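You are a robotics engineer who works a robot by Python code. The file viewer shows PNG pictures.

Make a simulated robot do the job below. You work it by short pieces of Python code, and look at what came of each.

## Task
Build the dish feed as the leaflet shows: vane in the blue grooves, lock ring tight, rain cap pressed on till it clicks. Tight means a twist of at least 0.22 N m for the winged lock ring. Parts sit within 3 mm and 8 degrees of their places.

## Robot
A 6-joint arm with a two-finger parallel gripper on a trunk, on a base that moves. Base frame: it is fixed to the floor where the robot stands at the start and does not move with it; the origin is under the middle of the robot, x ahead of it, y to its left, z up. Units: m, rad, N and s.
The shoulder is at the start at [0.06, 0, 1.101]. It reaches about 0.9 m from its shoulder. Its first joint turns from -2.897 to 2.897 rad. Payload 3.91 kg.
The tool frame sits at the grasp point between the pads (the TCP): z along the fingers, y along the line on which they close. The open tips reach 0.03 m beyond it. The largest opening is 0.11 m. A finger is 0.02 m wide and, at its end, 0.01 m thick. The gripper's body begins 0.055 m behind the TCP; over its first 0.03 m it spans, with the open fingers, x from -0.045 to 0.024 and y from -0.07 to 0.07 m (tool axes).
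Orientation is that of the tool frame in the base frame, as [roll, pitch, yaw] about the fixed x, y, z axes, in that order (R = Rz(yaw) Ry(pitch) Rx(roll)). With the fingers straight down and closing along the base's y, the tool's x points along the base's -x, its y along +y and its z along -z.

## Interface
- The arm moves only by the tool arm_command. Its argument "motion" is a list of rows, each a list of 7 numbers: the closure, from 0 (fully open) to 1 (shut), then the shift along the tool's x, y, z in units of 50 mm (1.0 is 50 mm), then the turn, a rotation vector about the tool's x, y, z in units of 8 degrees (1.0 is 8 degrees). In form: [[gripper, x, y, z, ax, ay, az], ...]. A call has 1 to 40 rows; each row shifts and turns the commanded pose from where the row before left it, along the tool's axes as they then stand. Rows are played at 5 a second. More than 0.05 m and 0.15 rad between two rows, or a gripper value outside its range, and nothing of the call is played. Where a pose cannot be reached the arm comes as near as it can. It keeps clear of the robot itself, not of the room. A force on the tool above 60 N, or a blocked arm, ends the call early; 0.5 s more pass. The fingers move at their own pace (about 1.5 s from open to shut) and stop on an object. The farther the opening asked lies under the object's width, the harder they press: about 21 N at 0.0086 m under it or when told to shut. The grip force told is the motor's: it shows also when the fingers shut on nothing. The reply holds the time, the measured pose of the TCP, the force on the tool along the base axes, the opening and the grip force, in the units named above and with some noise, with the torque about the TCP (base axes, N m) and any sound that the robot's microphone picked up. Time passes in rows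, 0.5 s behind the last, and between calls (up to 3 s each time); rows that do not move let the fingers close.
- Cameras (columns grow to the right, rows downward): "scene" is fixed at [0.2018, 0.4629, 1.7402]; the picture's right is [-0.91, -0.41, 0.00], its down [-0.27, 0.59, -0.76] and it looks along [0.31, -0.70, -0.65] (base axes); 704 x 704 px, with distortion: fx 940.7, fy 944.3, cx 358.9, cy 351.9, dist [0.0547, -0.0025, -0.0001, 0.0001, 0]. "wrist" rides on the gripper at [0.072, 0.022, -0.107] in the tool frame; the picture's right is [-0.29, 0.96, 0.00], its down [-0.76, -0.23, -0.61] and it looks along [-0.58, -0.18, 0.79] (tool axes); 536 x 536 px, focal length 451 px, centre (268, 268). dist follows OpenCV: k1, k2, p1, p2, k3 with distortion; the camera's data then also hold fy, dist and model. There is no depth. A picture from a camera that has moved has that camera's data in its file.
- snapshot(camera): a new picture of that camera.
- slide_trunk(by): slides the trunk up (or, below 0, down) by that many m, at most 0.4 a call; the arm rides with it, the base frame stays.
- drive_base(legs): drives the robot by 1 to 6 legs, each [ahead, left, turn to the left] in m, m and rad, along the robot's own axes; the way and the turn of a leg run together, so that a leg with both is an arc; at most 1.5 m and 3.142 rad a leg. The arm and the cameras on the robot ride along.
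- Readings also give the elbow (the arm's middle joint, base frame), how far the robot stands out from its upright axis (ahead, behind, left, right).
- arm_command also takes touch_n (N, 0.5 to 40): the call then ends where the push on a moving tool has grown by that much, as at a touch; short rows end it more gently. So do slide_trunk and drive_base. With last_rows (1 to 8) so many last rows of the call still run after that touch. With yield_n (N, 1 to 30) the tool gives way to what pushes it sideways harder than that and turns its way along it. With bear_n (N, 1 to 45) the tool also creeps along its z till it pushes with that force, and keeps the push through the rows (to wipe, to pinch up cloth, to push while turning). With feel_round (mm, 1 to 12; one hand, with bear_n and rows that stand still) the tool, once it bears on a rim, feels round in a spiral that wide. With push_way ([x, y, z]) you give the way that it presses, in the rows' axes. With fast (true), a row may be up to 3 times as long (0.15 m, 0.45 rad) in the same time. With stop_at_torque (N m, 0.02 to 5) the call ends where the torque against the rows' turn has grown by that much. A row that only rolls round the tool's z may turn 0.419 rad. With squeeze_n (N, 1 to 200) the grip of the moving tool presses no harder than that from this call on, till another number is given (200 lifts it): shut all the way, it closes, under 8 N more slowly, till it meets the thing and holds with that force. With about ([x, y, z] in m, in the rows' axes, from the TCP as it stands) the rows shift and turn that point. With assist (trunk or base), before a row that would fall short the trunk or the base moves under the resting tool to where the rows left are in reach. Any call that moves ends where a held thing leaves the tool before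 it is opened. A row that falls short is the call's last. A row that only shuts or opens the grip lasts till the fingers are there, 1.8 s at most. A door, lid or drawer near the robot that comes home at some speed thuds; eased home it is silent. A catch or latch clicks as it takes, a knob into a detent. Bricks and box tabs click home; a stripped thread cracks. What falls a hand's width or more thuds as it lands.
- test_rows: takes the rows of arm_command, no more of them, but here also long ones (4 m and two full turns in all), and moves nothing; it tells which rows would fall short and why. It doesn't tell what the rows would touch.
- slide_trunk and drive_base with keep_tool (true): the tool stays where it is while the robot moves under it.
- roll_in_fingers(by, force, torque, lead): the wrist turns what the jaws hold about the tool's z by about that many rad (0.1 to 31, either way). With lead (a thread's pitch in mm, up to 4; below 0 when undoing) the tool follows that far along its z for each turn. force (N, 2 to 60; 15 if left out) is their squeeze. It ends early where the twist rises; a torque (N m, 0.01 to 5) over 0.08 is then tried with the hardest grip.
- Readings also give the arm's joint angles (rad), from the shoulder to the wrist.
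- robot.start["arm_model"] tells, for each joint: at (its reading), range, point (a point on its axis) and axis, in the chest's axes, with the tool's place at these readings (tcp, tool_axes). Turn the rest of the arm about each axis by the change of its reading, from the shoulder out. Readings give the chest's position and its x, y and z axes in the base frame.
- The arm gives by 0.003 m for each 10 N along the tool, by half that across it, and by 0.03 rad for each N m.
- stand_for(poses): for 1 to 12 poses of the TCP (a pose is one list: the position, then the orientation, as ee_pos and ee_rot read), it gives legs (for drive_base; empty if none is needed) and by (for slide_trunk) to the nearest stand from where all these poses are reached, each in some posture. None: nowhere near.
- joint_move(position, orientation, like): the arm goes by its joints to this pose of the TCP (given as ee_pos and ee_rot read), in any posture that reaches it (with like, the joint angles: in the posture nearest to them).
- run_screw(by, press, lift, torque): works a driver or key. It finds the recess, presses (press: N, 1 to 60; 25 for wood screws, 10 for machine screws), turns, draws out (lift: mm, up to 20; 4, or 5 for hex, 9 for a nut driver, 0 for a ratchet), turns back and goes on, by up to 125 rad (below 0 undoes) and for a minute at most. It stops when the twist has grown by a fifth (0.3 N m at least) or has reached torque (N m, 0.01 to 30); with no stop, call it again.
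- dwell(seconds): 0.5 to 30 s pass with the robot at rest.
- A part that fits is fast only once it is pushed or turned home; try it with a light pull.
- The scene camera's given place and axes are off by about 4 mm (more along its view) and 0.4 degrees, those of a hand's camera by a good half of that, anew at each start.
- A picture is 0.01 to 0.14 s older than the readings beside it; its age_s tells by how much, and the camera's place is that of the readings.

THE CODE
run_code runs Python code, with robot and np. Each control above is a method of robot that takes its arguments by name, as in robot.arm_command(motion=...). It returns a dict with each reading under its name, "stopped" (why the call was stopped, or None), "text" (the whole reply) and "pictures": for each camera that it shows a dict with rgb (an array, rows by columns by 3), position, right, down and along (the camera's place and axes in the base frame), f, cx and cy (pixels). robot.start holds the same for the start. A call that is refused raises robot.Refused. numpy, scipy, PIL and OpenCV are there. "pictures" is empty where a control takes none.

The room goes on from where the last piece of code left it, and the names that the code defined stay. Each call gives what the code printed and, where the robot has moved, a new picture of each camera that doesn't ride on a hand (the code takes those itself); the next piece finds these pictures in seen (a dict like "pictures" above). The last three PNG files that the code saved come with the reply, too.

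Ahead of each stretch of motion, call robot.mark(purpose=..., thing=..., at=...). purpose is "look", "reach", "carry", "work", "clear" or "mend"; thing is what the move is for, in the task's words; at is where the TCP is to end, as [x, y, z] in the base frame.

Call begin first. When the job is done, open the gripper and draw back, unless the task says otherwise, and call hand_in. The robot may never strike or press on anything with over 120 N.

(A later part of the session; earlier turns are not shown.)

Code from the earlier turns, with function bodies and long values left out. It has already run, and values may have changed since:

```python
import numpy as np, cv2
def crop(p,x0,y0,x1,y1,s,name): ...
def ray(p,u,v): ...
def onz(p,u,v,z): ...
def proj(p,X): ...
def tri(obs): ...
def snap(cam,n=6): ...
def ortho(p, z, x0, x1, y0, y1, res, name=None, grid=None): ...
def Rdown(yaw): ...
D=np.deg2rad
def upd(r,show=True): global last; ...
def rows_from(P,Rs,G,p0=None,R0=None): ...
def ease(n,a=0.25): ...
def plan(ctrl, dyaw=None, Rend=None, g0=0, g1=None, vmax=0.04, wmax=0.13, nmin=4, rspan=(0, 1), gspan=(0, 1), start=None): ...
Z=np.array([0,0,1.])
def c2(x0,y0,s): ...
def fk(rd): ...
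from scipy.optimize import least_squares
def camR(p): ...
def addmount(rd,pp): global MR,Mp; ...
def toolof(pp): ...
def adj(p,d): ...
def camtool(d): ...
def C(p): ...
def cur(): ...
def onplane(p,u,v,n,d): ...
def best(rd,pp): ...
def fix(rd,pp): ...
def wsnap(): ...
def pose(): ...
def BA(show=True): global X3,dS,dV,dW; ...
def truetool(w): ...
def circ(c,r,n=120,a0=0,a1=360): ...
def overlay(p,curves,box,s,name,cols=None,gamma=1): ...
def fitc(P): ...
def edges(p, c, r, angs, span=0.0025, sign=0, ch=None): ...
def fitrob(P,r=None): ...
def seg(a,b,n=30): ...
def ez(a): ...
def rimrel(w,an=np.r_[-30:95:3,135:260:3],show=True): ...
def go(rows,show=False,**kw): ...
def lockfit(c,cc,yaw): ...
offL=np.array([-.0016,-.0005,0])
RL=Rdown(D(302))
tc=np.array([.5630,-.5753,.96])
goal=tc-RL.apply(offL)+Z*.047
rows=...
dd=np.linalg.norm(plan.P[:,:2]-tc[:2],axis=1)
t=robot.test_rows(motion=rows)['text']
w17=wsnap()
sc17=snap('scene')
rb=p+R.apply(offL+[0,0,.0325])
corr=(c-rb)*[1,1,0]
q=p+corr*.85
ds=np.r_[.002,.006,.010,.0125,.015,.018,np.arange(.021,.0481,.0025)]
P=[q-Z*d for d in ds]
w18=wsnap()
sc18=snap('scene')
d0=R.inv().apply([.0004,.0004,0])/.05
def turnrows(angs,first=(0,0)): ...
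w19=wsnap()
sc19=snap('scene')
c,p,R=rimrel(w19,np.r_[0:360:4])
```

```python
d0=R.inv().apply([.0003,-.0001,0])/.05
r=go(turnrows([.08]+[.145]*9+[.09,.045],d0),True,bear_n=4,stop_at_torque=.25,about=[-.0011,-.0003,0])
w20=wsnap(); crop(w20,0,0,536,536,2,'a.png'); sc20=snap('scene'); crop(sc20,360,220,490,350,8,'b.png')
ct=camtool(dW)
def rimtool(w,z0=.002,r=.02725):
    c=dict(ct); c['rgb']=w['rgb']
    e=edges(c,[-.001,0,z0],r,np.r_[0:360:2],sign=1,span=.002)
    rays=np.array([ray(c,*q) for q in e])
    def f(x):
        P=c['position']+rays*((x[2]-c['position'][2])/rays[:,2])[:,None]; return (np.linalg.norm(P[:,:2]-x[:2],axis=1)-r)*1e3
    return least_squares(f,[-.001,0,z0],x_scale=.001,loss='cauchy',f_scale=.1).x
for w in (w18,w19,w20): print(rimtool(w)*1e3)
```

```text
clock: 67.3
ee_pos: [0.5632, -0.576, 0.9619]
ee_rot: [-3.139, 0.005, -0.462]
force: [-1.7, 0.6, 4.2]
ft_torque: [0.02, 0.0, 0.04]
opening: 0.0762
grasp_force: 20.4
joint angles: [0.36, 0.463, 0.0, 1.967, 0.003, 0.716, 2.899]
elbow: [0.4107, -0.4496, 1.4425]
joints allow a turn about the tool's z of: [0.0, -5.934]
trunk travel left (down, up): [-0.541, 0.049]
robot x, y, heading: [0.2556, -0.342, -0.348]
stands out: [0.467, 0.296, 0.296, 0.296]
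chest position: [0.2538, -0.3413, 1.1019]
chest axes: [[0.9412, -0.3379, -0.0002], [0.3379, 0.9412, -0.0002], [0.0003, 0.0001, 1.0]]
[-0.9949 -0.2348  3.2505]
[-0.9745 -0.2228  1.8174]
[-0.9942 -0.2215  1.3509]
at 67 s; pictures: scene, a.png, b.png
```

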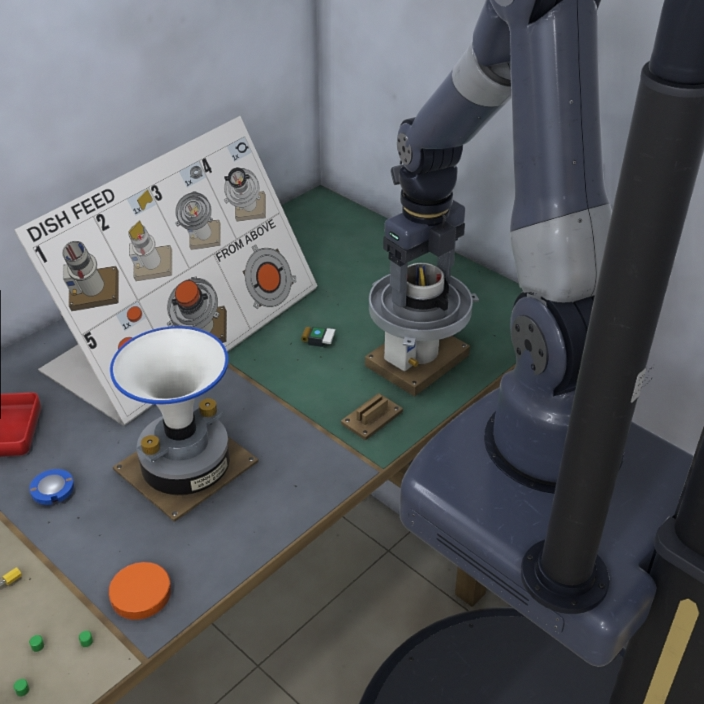

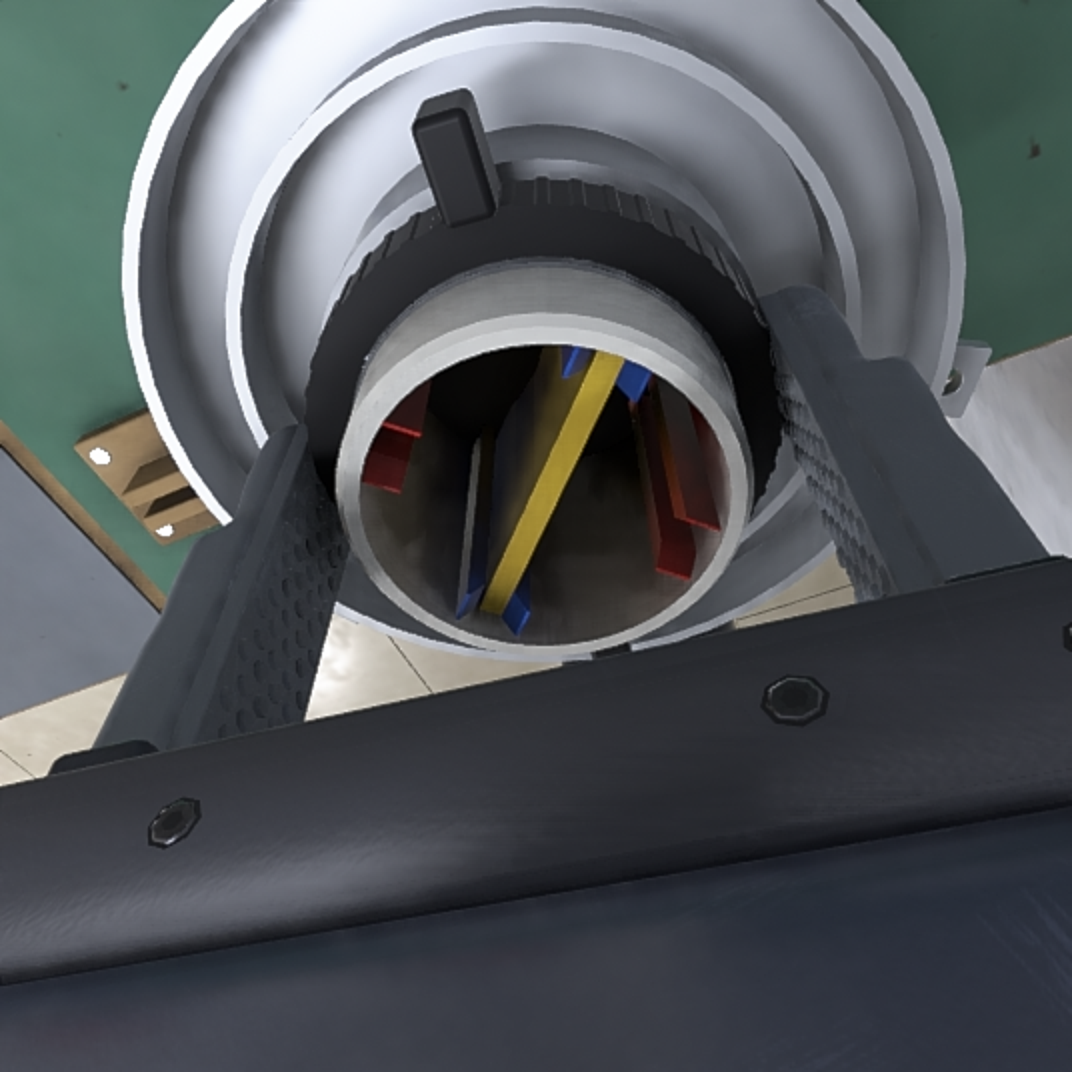

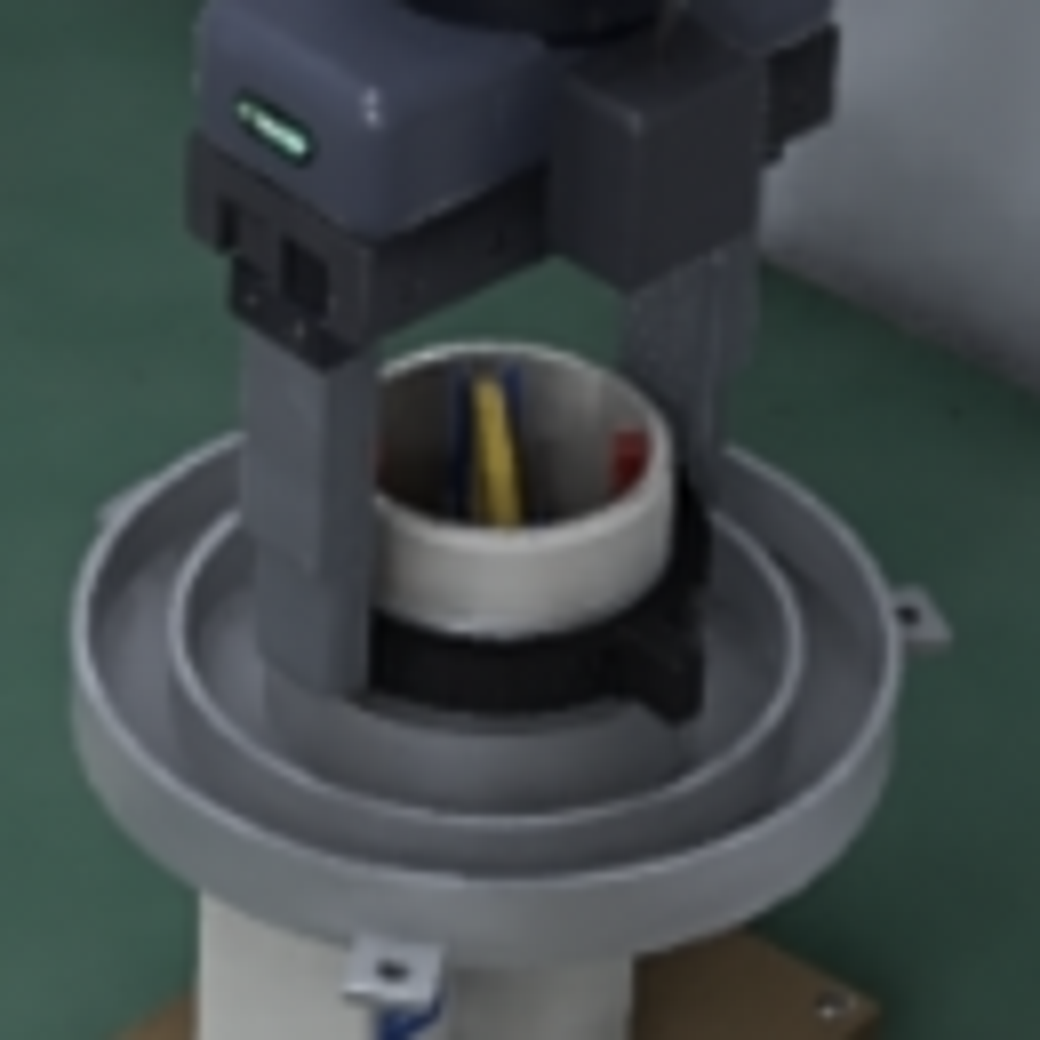

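```python
gO=1-.088/.11
def backrows(total,dxy=(0,0),lift=.014,dz=.001):
    a=[.08,.14,.145]; mid=total-2*sum(a); n=int(np.ceil((mid+.26)/.41)); wts=np.r_[.68,np.ones(n-2),.68]; m=mid*wts/wts.sum(); assert m.max()<.418
    rows=[[gO,0,0,0,0,0,0]]
    for ang,f in zip(a,(.3,.45,.25)): rows.append([gO,0,0,-f*(lift+dz)/.05,0,0,-ang/D(8)])
    rows[1][1],rows[1][2]=dxy[0]/.05,dxy[1]/.05
    rows+=[[gO,0,0,0,0,0,-x/D(8)] for x in m]
    for ang,f in zip(a[::-1],(.3,.45,.25)): rows.append([gO,0,0,f*lift/.05,0,0,-ang/D(8)])
    return [[float(v) for v in row] for row in rows]
rows=backrows(5.8,(-.001,-.0002))
t=robot.test_rows(motion=rows)['text'];print(t); assert 'every row' in t
r=go(rows,True)
w21=wsnap(); crop(w21,0,0,536,536,2,'a.png'); print(rimtool(w21)*1e3)
```

```text
every row is in reach
clock: 72.4
ee_pos: [0.5636, -0.5753, 0.9609]
ee_rot: [3.136, 0.006, -0.948]
force: [0.6, -0.9, 0.4]
ft_torque: [-0.01, 0.01, -0.02]
opening: 0.0881
grasp_force: 0.1
joint angles: [0.356, 0.461, 0.0, 1.969, -0.002, 0.719, -2.892]
elbow: [0.4134, -0.4492, 1.44]
joints allow a turn about the tool's z of: [5.76, 0.0]
trunk travel left (down, up): [-0.541, 0.049]
robot x, y, heading: [0.2556, -0.342, -0.348]
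stands out: [0.44, 0.296, 0.296, 0.296]
chest position: [0.254, -0.3414, 1.1018]
chest axes: [[0.9412, -0.3379, -0.0004], [0.3379, 0.9412, -0.0001], [0.0005, 0.0, 1.0]]
[-0.1677  0.1866  1.4404]
at 72 s; pictures: scene, a.png
```

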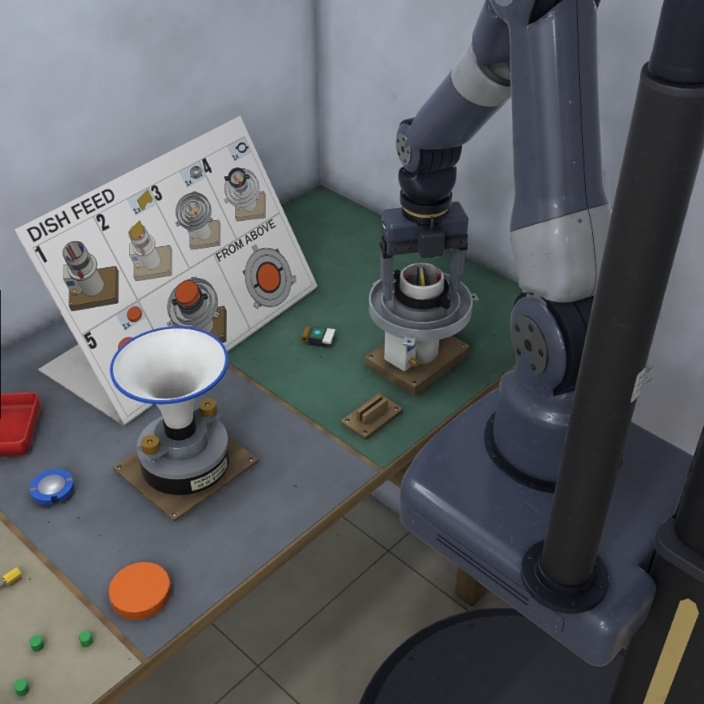

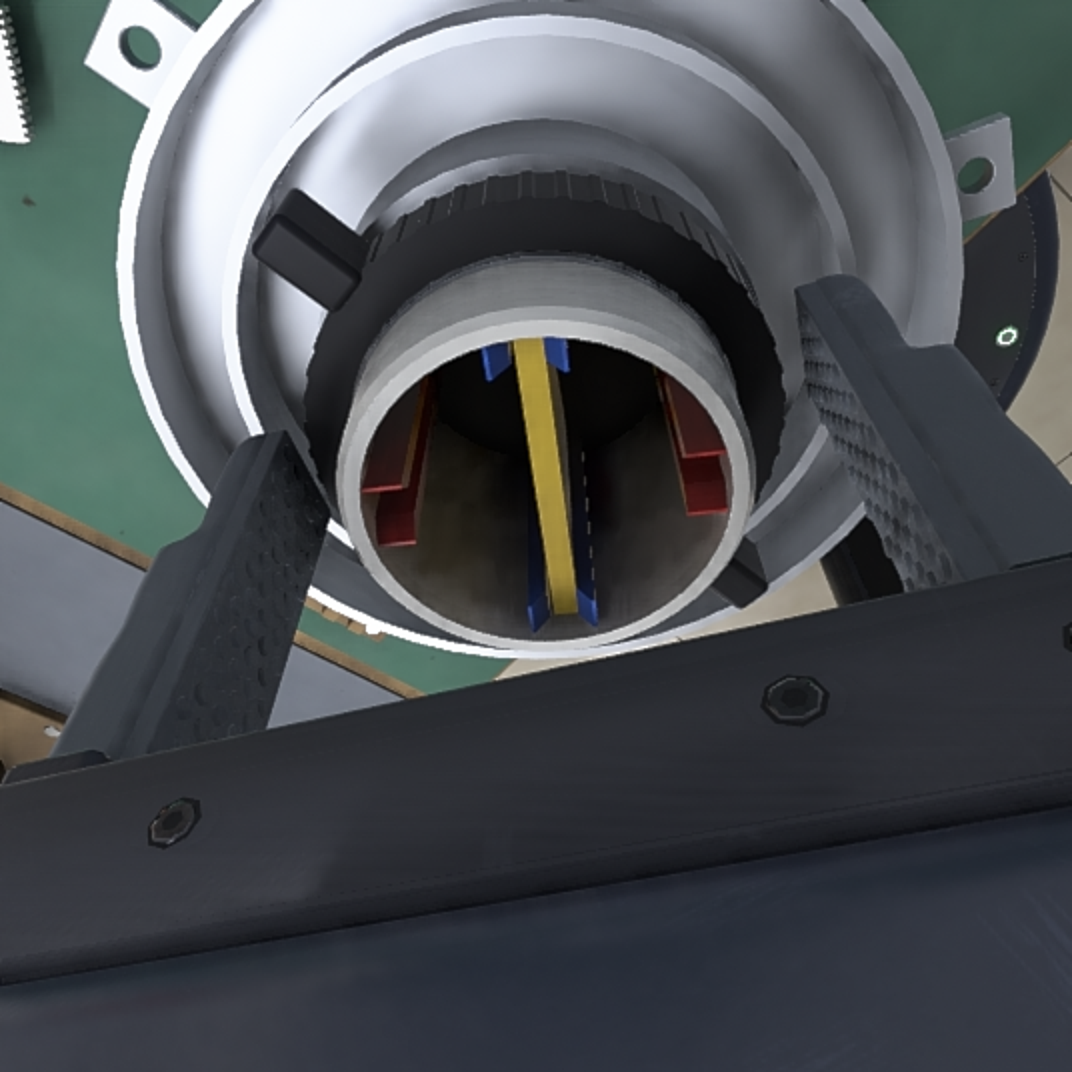

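```python
r=go([[1,0,0,0,0,0,0]])
assert .074<r['opening']<.079
r=go(turnrows([.08,.16]+[.2]*27+[.11,.05]),True,bear_n=3,stop_at_torque=.25)
w22=wsnap(); crop(w22,0,0,536,536,2,'a.png'); sc22=snap('scene'); crop(sc22,360,220,490,350,8,'b.png'); print(rimtool(w22)*1e3)
```

```text
{'clock': 73.4, 'ee_pos': [0.5633, -0.5755, 0.9605], 'ee_rot': [3.137, 0.001, -0.948], 'force': [-0.6, -3.9, 0.1], 'ft_torque': [0.03, 0.03, -0.04], 'opening': 0.0771, 'grasp_force': 21.5, 'stopped': None} []
clock: 80.0
ee_pos: [0.5623, -0.5742, 0.9586]
ee_rot: [3.139, -0.001, -0.464]
force: [-1.3, -3.8, 4.6]
ft_torque: [0.05, -0.01, 0.04]
opening: 0.0771
grasp_force: 21.2
joint angles: [0.356, 0.464, 0.0, 1.976, -0.005, 0.702, 2.911]
elbow: [0.4155, -0.4482, 1.4412]
joints allow a turn about the tool's z of: [0.0, -5.934]
trunk travel left (down, up): [-0.541, 0.049]
robot x, y, heading: [0.2556, -0.3421, -0.348]
stands out: [0.466, 0.296, 0.296, 0.296]
chest position: [0.2539, -0.3417, 1.1019]
chest axes: [[0.9412, -0.338, -0.0004], [0.338, 0.9412, 0.0001], [0.0003, -0.0002, 1.0]]
[-0.0674 -0.0451 -1.0369]
at 80 s; pictures: scene, a.png, b.png
```

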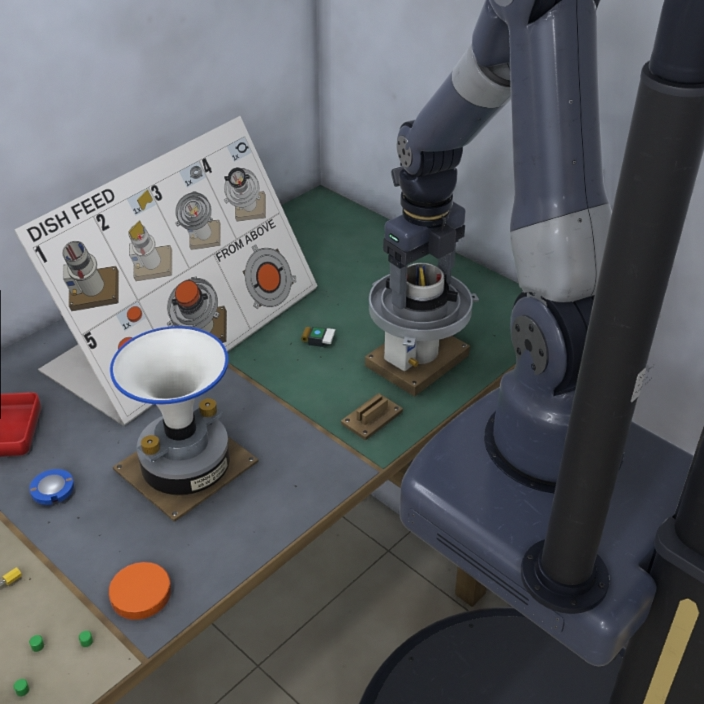

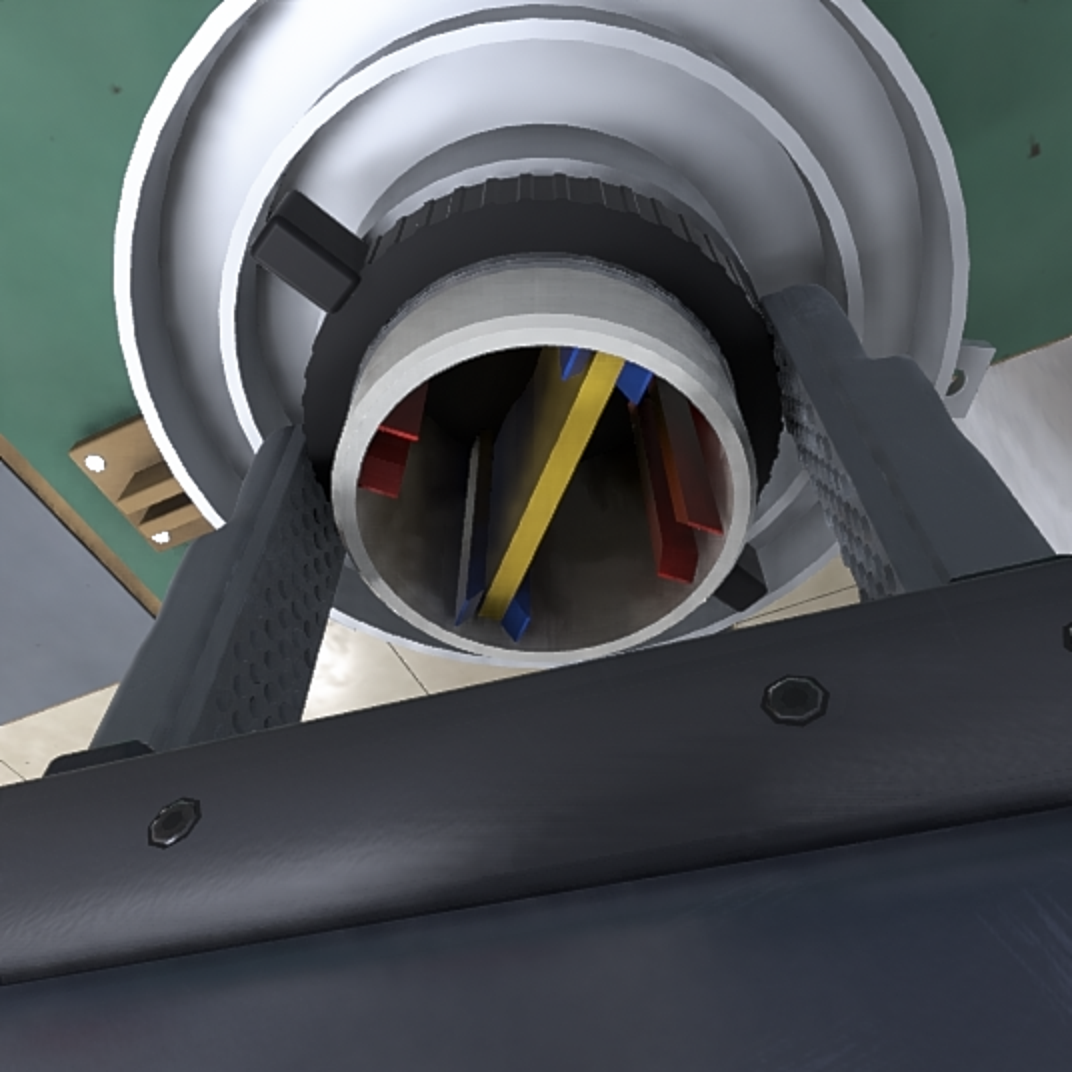

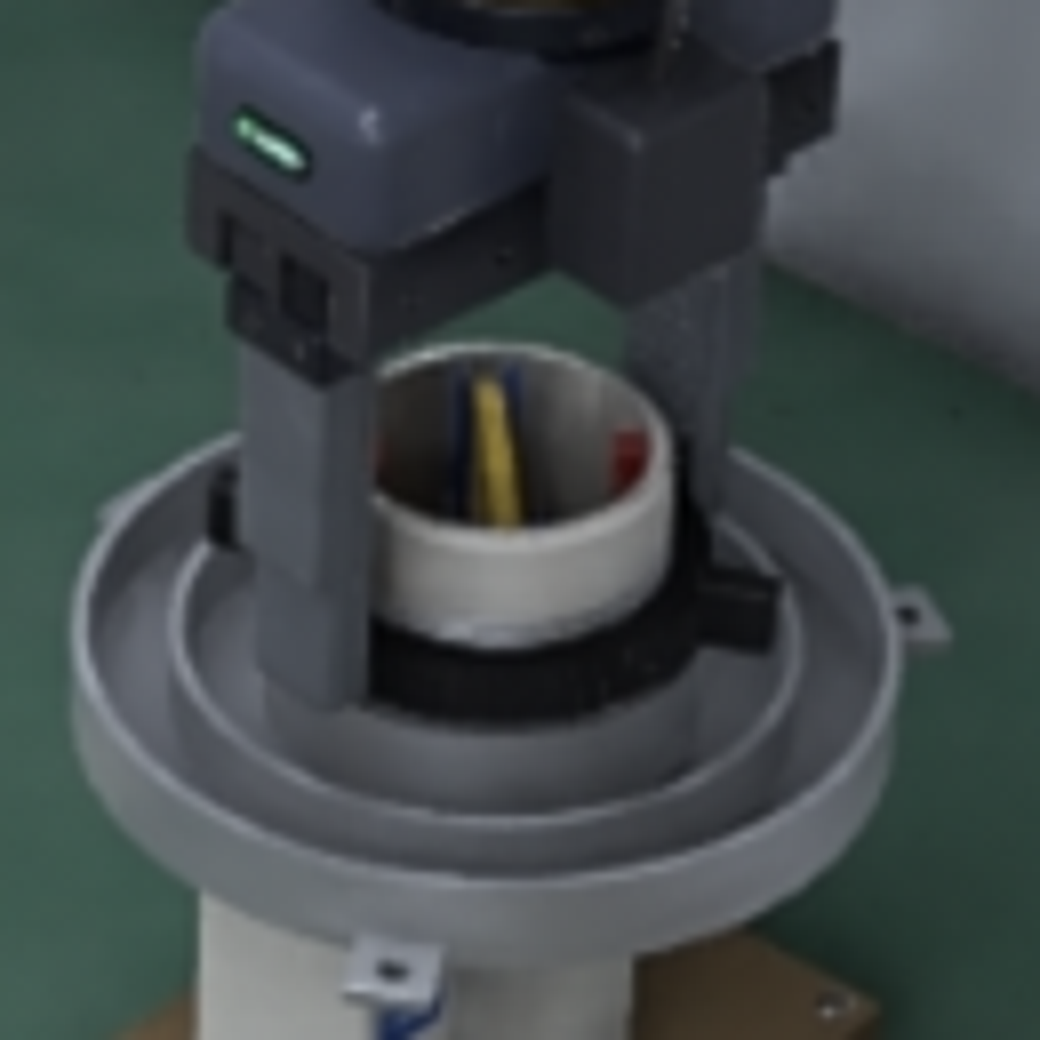

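```python
p,R=pose(); d=R.inv().apply([-.0002,-.0007,0])
rows=backrows(5.8,d[:2],dz=.002)
r=go(rows)
w23=wsnap(); crop(w23,0,0,536,536,2,'a.png'); print(rimtool(w23)*1e3)
sc23=snap('scene',10)
overlay(C(sc23),[circ(tc-Z*.036,.04,60,30,200),circ(tc-Z*.036,.039,60,30,200),circ(tc-Z*.026,.0315,60,30,200),circ(tc,.02725)],(385,255,460,325),14,'b.png',gamma=.6)
```

```text
{'clock': 84.9, 'ee_pos': [0.5633, -0.5747, 0.9741], 'ee_rot': [3.141, -0.003, -0.945], 'force': [1.0, 0.8, 34.4], 'ft_torque': [-0.06, 0.1, -0.05], 'opening': 0.0877, 'grasp_force': 0.1, 'stopped': None} []
[-2.0222 -0.2809  4.3269]
at 85 s; pictures: scene, a.png, b.png
```

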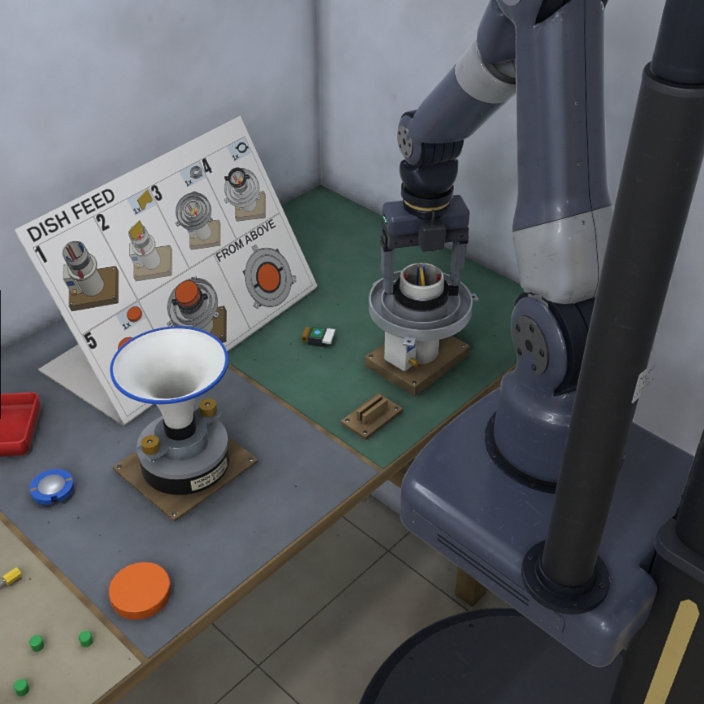

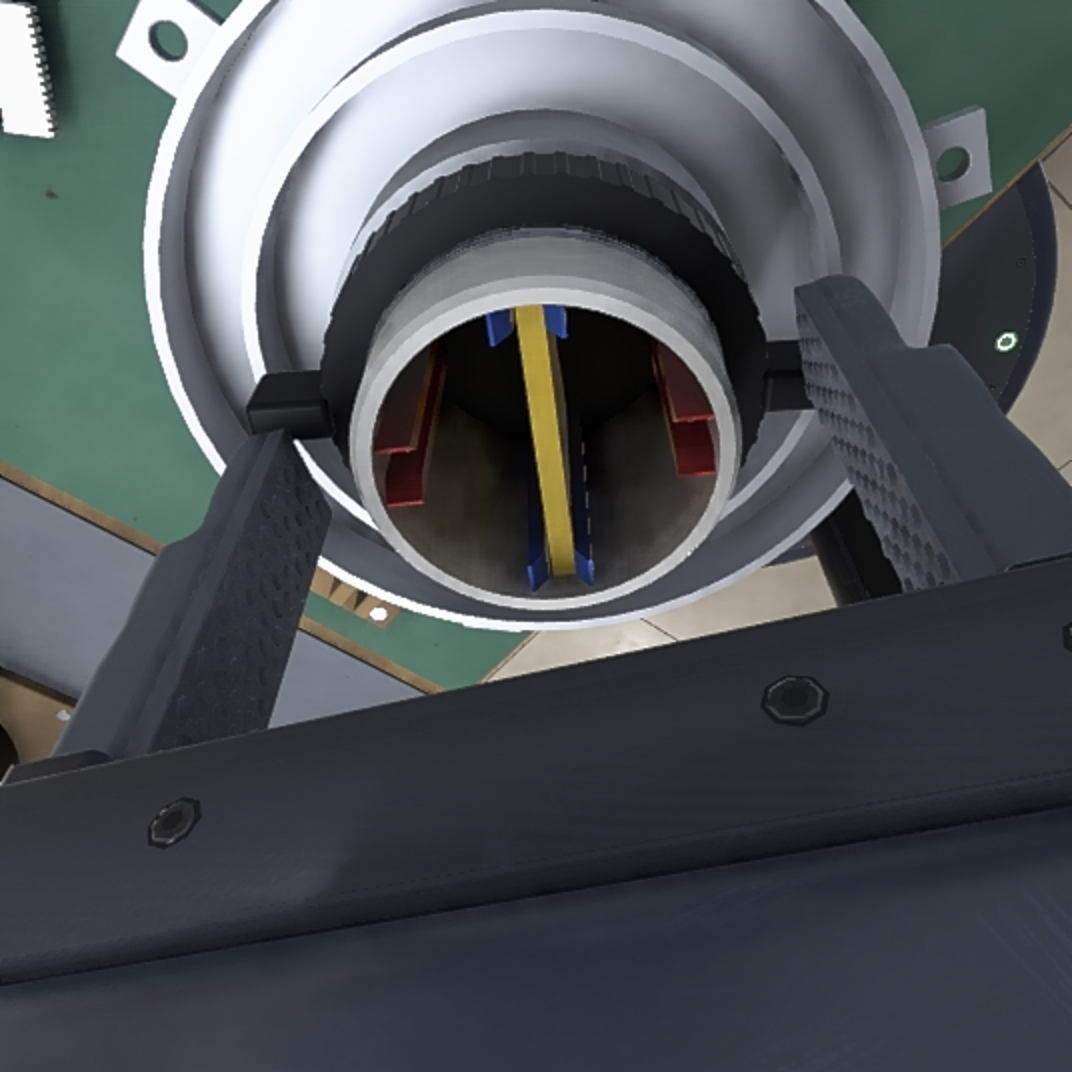

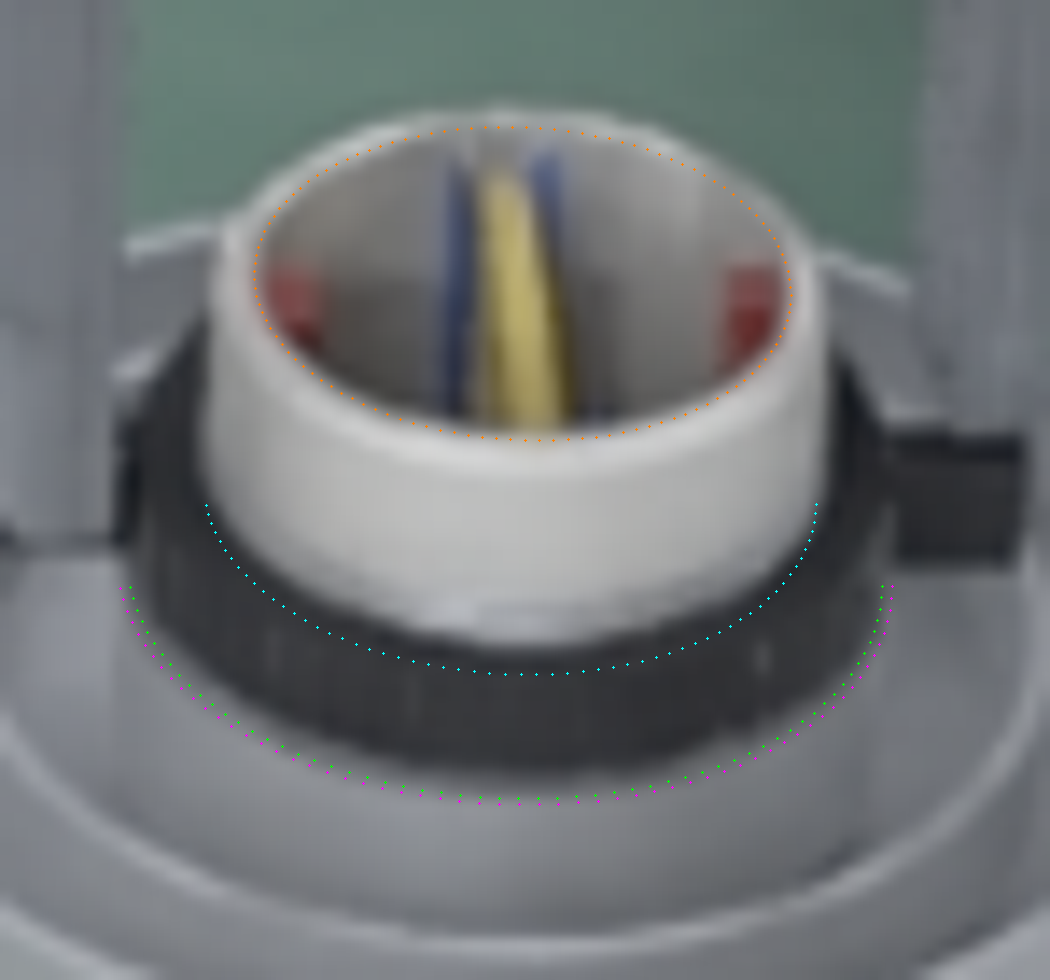

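```python
robot.mark(purpose='mend',thing='lock ring',at=[.563,-.5753,.960])
rows=[[gO,0,0,-.008/.05,0,0,0],[gO,0,0,-.008/.05,0,0,0],[gO,0,0,-.004/.05,0,0,0]]+[[gO,0,0,0,0,0,float(a/D(8))] for a in (.1,.25,.35,.25,.1)]
r=go(rows)
w24=wsnap(); crop(w24,0,0,536,536,2,'a.png'); p,R=pose(); x=rimtool(w24,p[2]-.96); print(p,x*1e3,r['joint angles'])
```

```text
{'clock': 87.0, 'ee_pos': [0.5627, -0.5753, 0.9804], 'ee_rot': [3.141, 0.004, -2.003], 'force': [-0.3, 0.8, 0.5], 'ft_torque': [0.01, 0.01, -0.03], 'opening': 0.0883, 'grasp_force': 0.1, 'stopped': None} []
[ 0.5625 -0.5747  0.9802] [-0.2401 -0.1472 20.8176] [0.36, 0.408, 0.0, 1.958, 0.005, 0.777, -1.845]
at 87 s; pictures: scene, a.png
```

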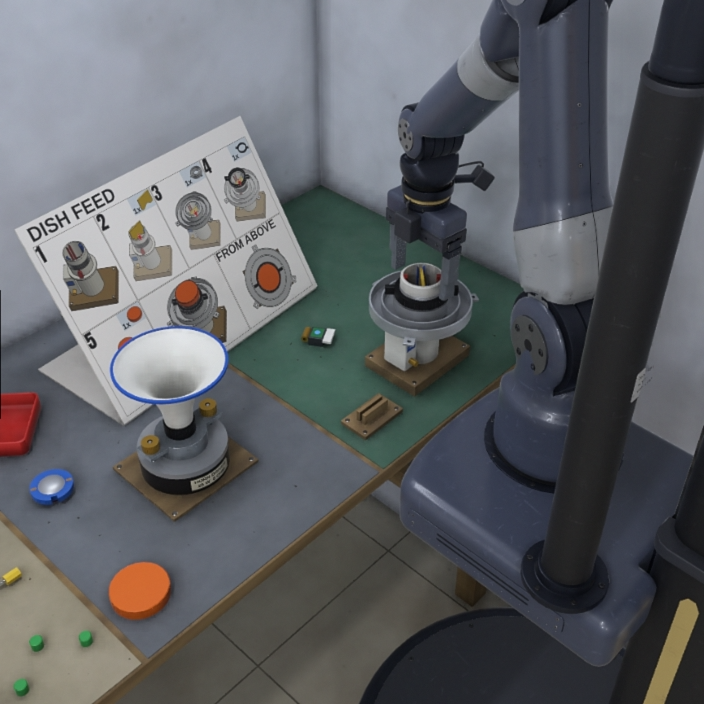

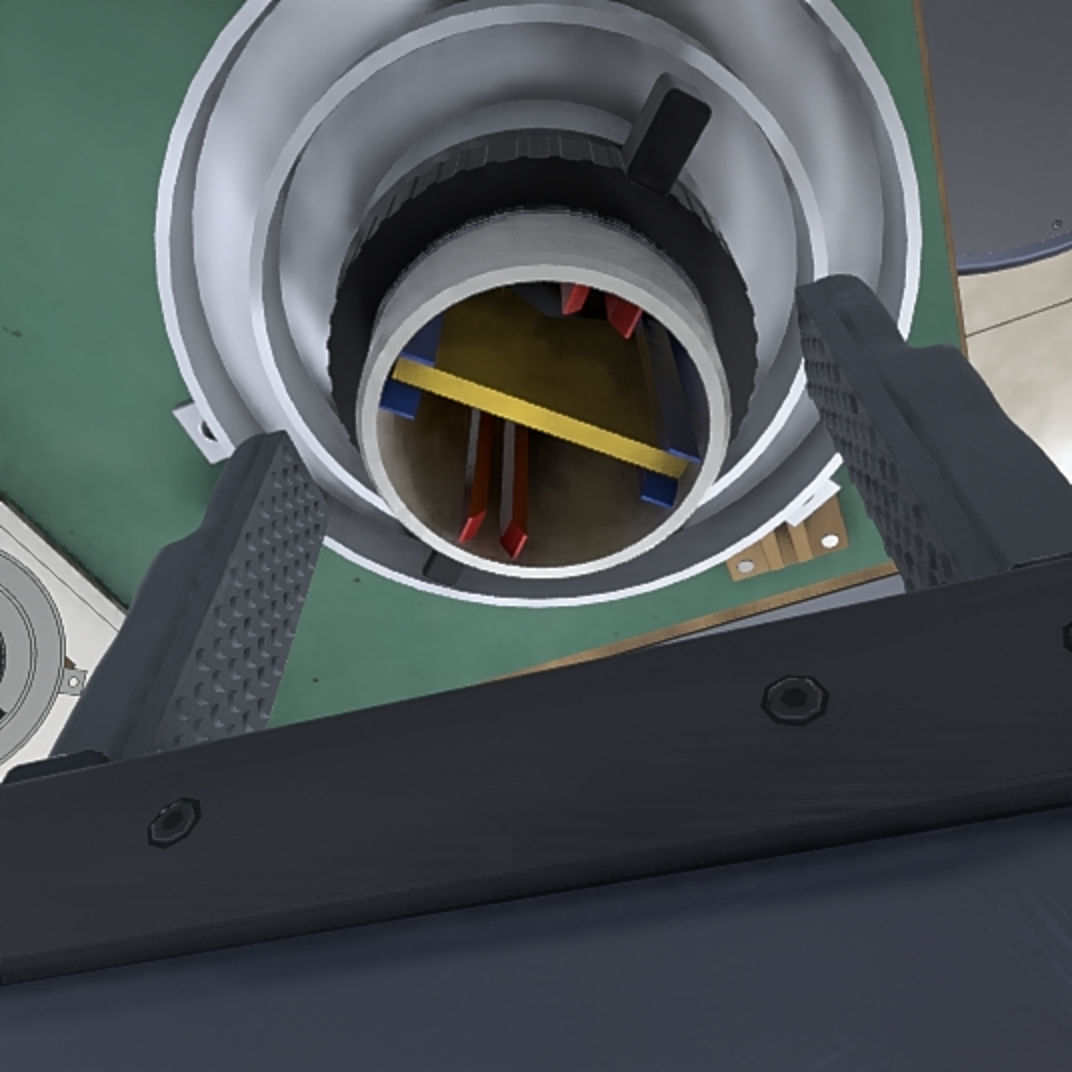

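```python
r=go([[gO,0,0,d/.05,0,0,0] for d in (.004,.005,.005,.005,.002)],touch_n=4)
assert r['stopped'] is None
robot.mark(purpose='work',thing='lock ring',at=[.563,-.5753,.958])
r=go([[1,0,0,0,0,0,0]])
assert .074<r['opening']<.079
w25=wsnap(); print(rimtool(w25,0)*1e3)
p,R=pose(); F=np.array(r['force'])*[1,1,0]; d0=R.inv().apply(F*.00012)/.05 if np.linalg.norm(F)>1.5 else (0,0)
r=go(turnrows([.07]+[.135]*34+[.06,.03],d0),True,bear_n=3,stop_at_torque=.28)
w26=wsnap(); crop(w26,0,0,536,536,2,'a.png'); print(rimtool(w26,-.002)*1e3)
sc26=snap('scene',10)
overlay(C(sc26),[circ(tc-Z*.036,.04,60,30,200),circ(tc-Z*.036,.039,60,30,200),circ(tc-Z*.026,.0315,60,30,200),circ(tc,.02725)],(385,255,460,325),14,'b.png',gamma=.6)
```

```text
{'clock': 88.3, 'ee_pos': [0.5614, -0.5749, 0.9579], 'ee_rot': [3.14, 0.003, -2.0], 'force': [-0.5, -0.1, -0.2], 'ft_torque': [-0.02, 0.0, -0.03], 'opening': 0.0883, 'grasp_force': 0.0, 'stopped': None} []
{'clock': 89.3, 'ee_pos': [0.5618, -0.5753, 0.9578], 'ee_rot': [3.142, 0.003, -2.0], 'force': [2.2, -1.5, 0.5], 'ft_torque': [0.0, 0.01, -0.02], 'opening': 0.0762, 'grasp_force': 20.1, 'stopped': None} []
[-1.7435 -0.1693 -1.706 ]
clock: 97.0
ee_pos: [0.5632, -0.5762, 0.9565]
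ee_rot: [3.141, -0.004, -0.467]
force: [4.5, 0.5, 0.6]
ft_torque: [0.0, -0.05, 0.05]
opening: 0.0761
grasp_force: 20.5
joint angles: [0.36, 0.469, 0.0, 1.976, 0.002, 0.691, 2.902]
elbow: [0.4156, -0.4492, 1.4423]
joints allow a turn about the tool's z of: [0.0, -5.934]
trunk travel left (down, up): [-0.541, 0.049]
robot x, y, heading: [0.2556, -0.3421, -0.348]
stands out: [0.467, 0.296, 0.296, 0.296]
chest position: [0.2532, -0.3403, 1.1016]
chest axes: [[0.9412, -0.3379, -0.0008], [0.3379, 0.9412, -0.0003], [0.0008, 0.0001, 1.0]]
[-1.323  -0.104  -3.4285]
at 97 s; pictures: scene, a.png, b.png
```

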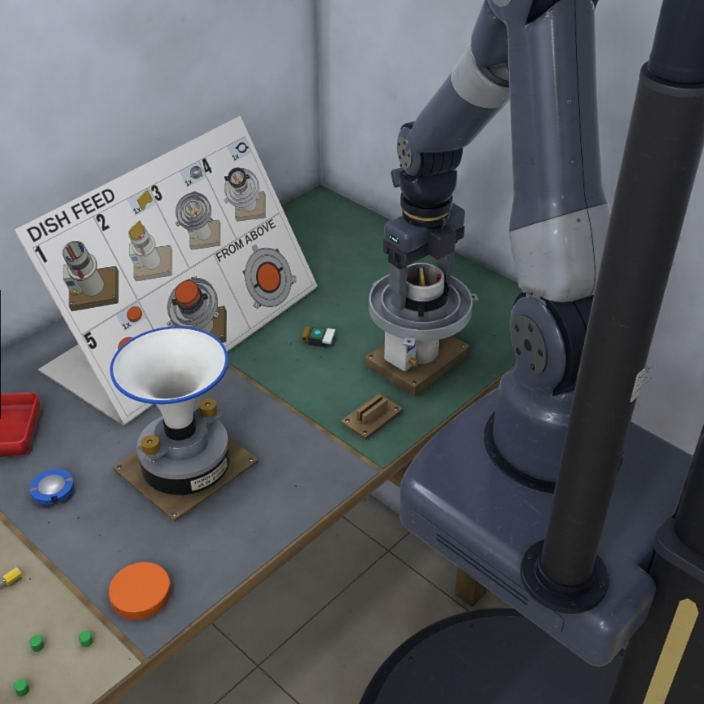

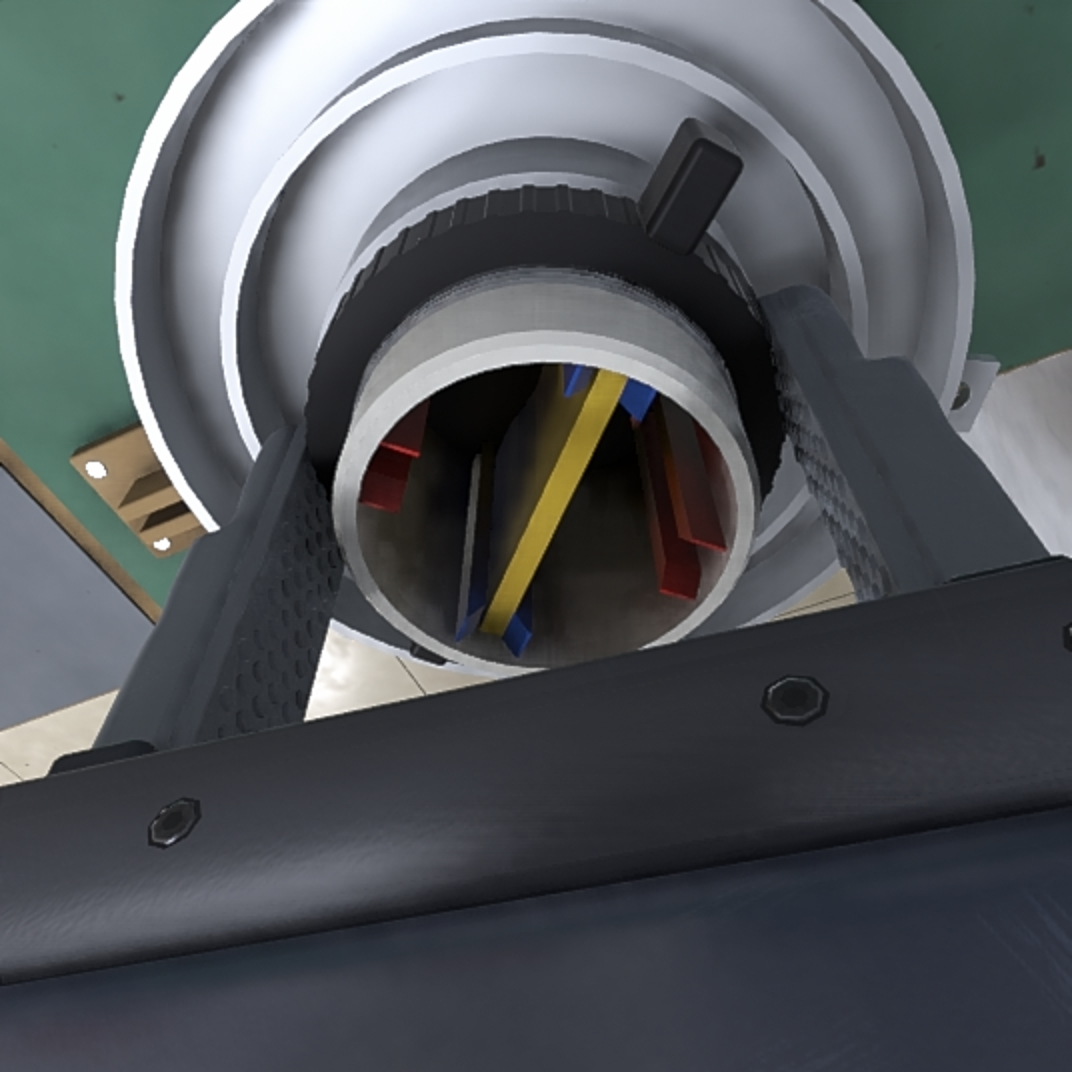

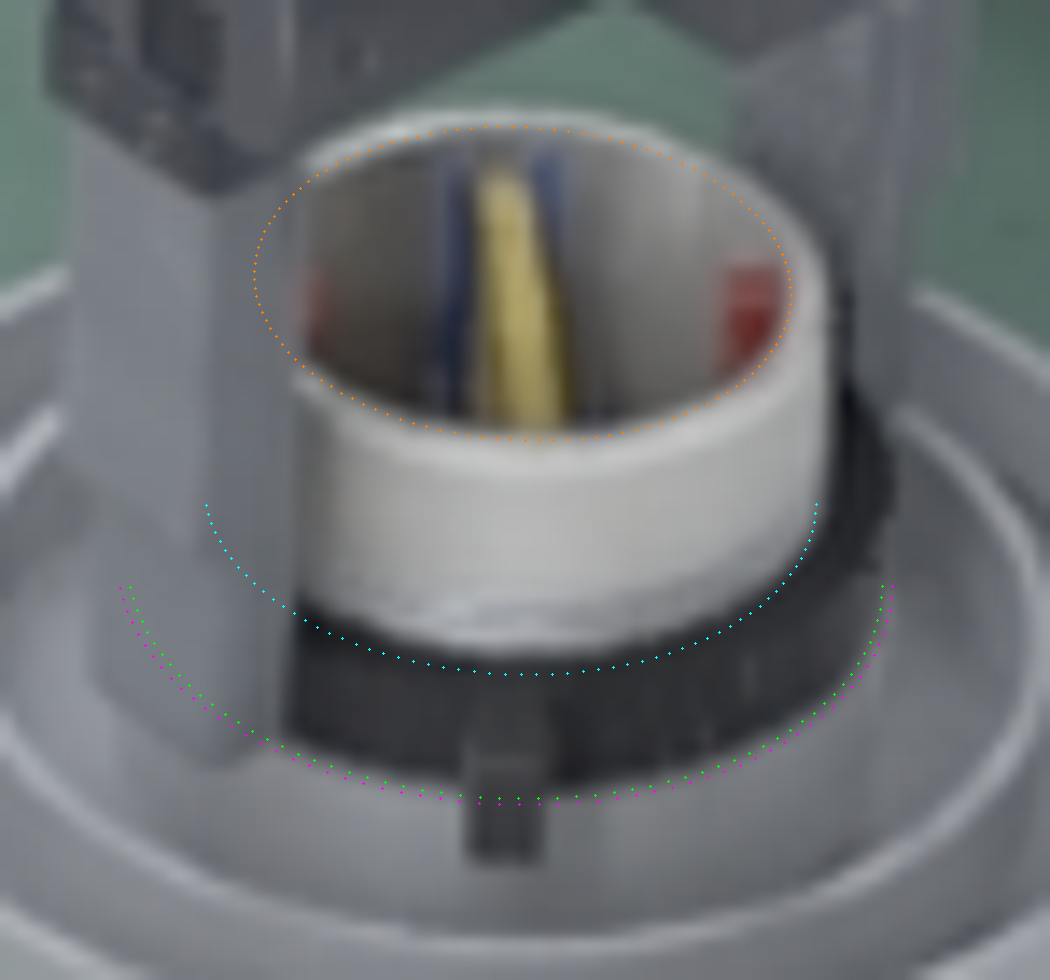

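```python
p,R=pose(); d=R.inv().apply([0,.0007,0])/.05
rows=[[gO,0,0,0,0,0,0],[gO,d[0],d[1],-.008/.05,0,0,0],[gO,0,0,-.010/.05,0,0,-.03/D(8)],[gO,0,0,-.005/.05,0,0,-.12/D(8)]]
mid=5.48-.15-.26; wts=np.r_[.68,np.ones(12),.68]; m=mid*wts/wts.sum()
rows+=[[gO,0,0,0,0,0,-x/D(8)] for x in m]
rows+=[[gO,0,0,.004/.05,0,0,-.14/D(8)],[gO,0,0,.007/.05,0,0,-.09/D(8)],[gO,0,0,.006/.05,0,0,-.03/D(8)],[gO,0,0,.003/.05,0,0,0]]
rows=[[float(v) for v in row] for row in rows]
r=go(rows)
w27=wsnap(); crop(w27,0,0,536,536,2,'a.png'); print(rimtool(w27,r['ee_pos'][2]-.96)*1e3,r['joint angles'])
```

```text
{'clock': 102.1, 'ee_pos': [0.5619, -0.5737, 0.96], 'ee_rot': [3.14, 0.004, -1.27], 'force': [-0.4, 0.6, -0.6], 'ft_torque': [-0.01, 0.0, -0.03], 'opening': 0.0879, 'grasp_force': 0.2, 'stopped': None} []
[ 0.7762 -0.6635 -0.2332] [0.358, 0.463, 0.0, 1.976, 0.002, 0.709, -2.578]
at 102 s; pictures: scene, a.png
```

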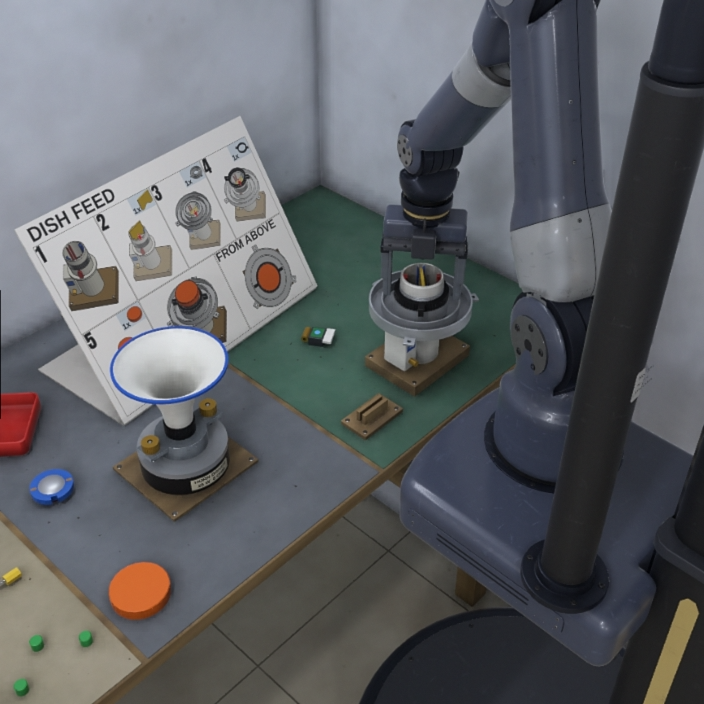

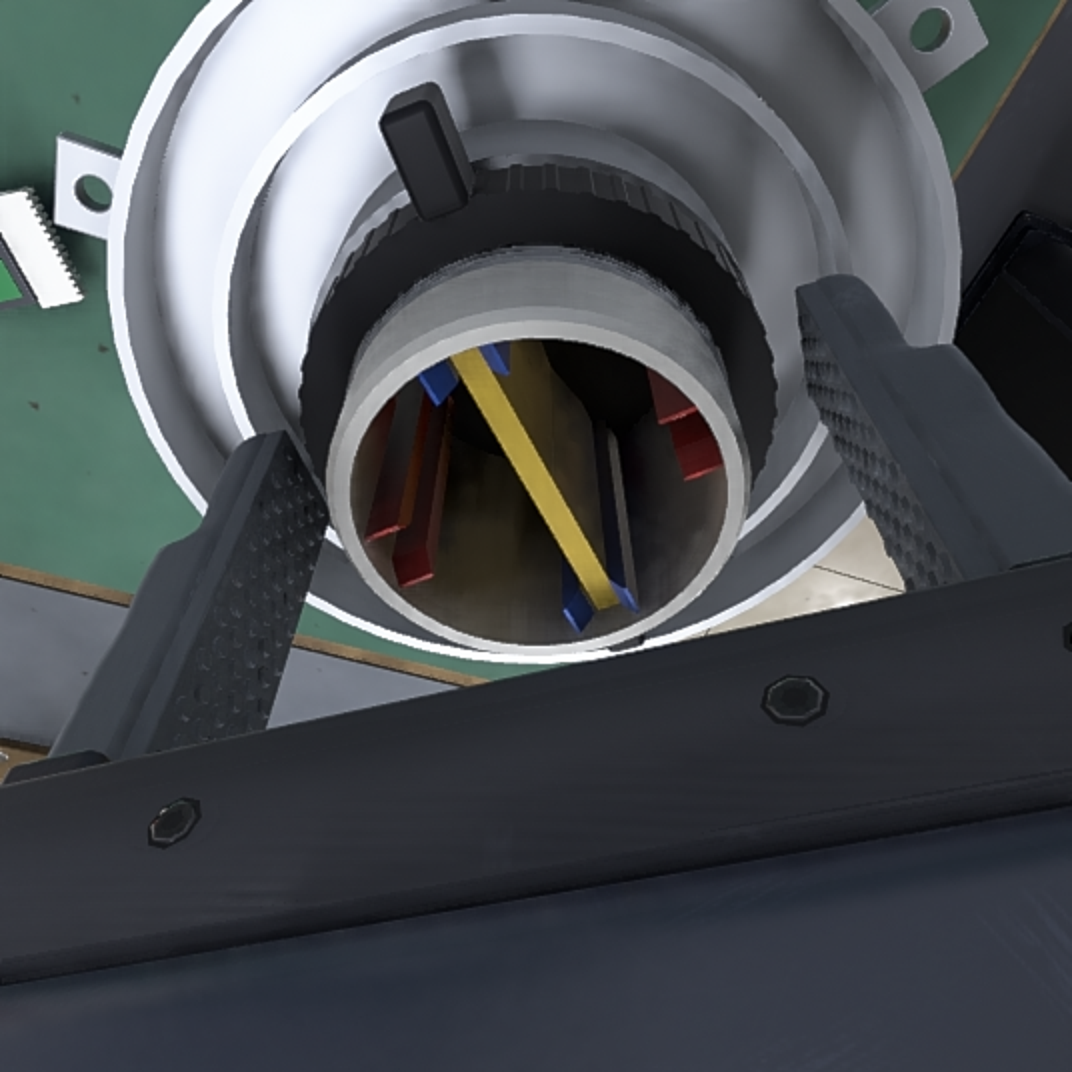

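```python
r=go([[1,.0006/.05,-.0006/.05,0,0,0,0],[1,0,0,0,0,0,0],[1,0,0,0,0,0,0]])
assert .074<r['opening']<.079
w28=wsnap(); print(rimtool(w28,0)*1e3)
r=go(turnrows([.05]+[.1]*39),True,bear_n=3,stop_at_torque=.3)
w29=wsnap(); crop(w29,0,0,536,536,2,'a.png'); print(rimtool(w29,-.002)*1e3)
sc29=snap('scene',10)
overlay(C(sc29),[circ(tc-Z*.036,.04,60,30,200),circ(tc-Z*.036,.039,60,30,200),circ(tc-Z*.026,.0315,60,30,200),circ(tc,.02725)],(385,255,460,325),14,'b.png',gamma=.6)
```

```text
{'clock': 103.1, 'ee_pos': [0.5621, -0.577, 0.9599], 'ee_rot': [-3.141, 0.005, -1.27], 'force': [-0.9, -0.1, 0.3], 'ft_torque': [0.02, 0.0, 0.0], 'opening': 0.0758, 'grasp_force': 20.9, 'stopped': None} []
[ 0.0029 -0.1419 -0.4576]
clock: 109.6
ee_pos: [0.5627, -0.5752, 0.9586]
ee_rot: [3.14, 0.002, 2.247]
force: [-1.4, -1.1, 1.1]
ft_torque: [0.02, 0.01, -0.31]
opening: 0.0757
grasp_force: 21.1
joint angles: [0.36, 0.466, 0.0, 1.974, 0.002, 0.7, 0.19]
elbow: [0.4151, -0.4495, 1.4387]
joints allow a turn about the tool's z of: [2.793, -3.142]
trunk travel left (down, up): [-0.541, 0.049]
robot x, y, heading: [0.2556, -0.342, -0.348]
stands out: [0.427, 0.296, 0.296, 0.296]
chest position: [0.2527, -0.3403, 1.1016]
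chest axes: [[0.9412, -0.3379, -0.0003], [0.3379, 0.9412, -0.0001], [0.0003, 0.0, 1.0]]
stopped in row 29: the torque grew by the amount asked; the commanded pose is now the measured one
[ 0.0993 -0.1163 -1.5216]
at 110 s; pictures: scene, a.png, b.png
```

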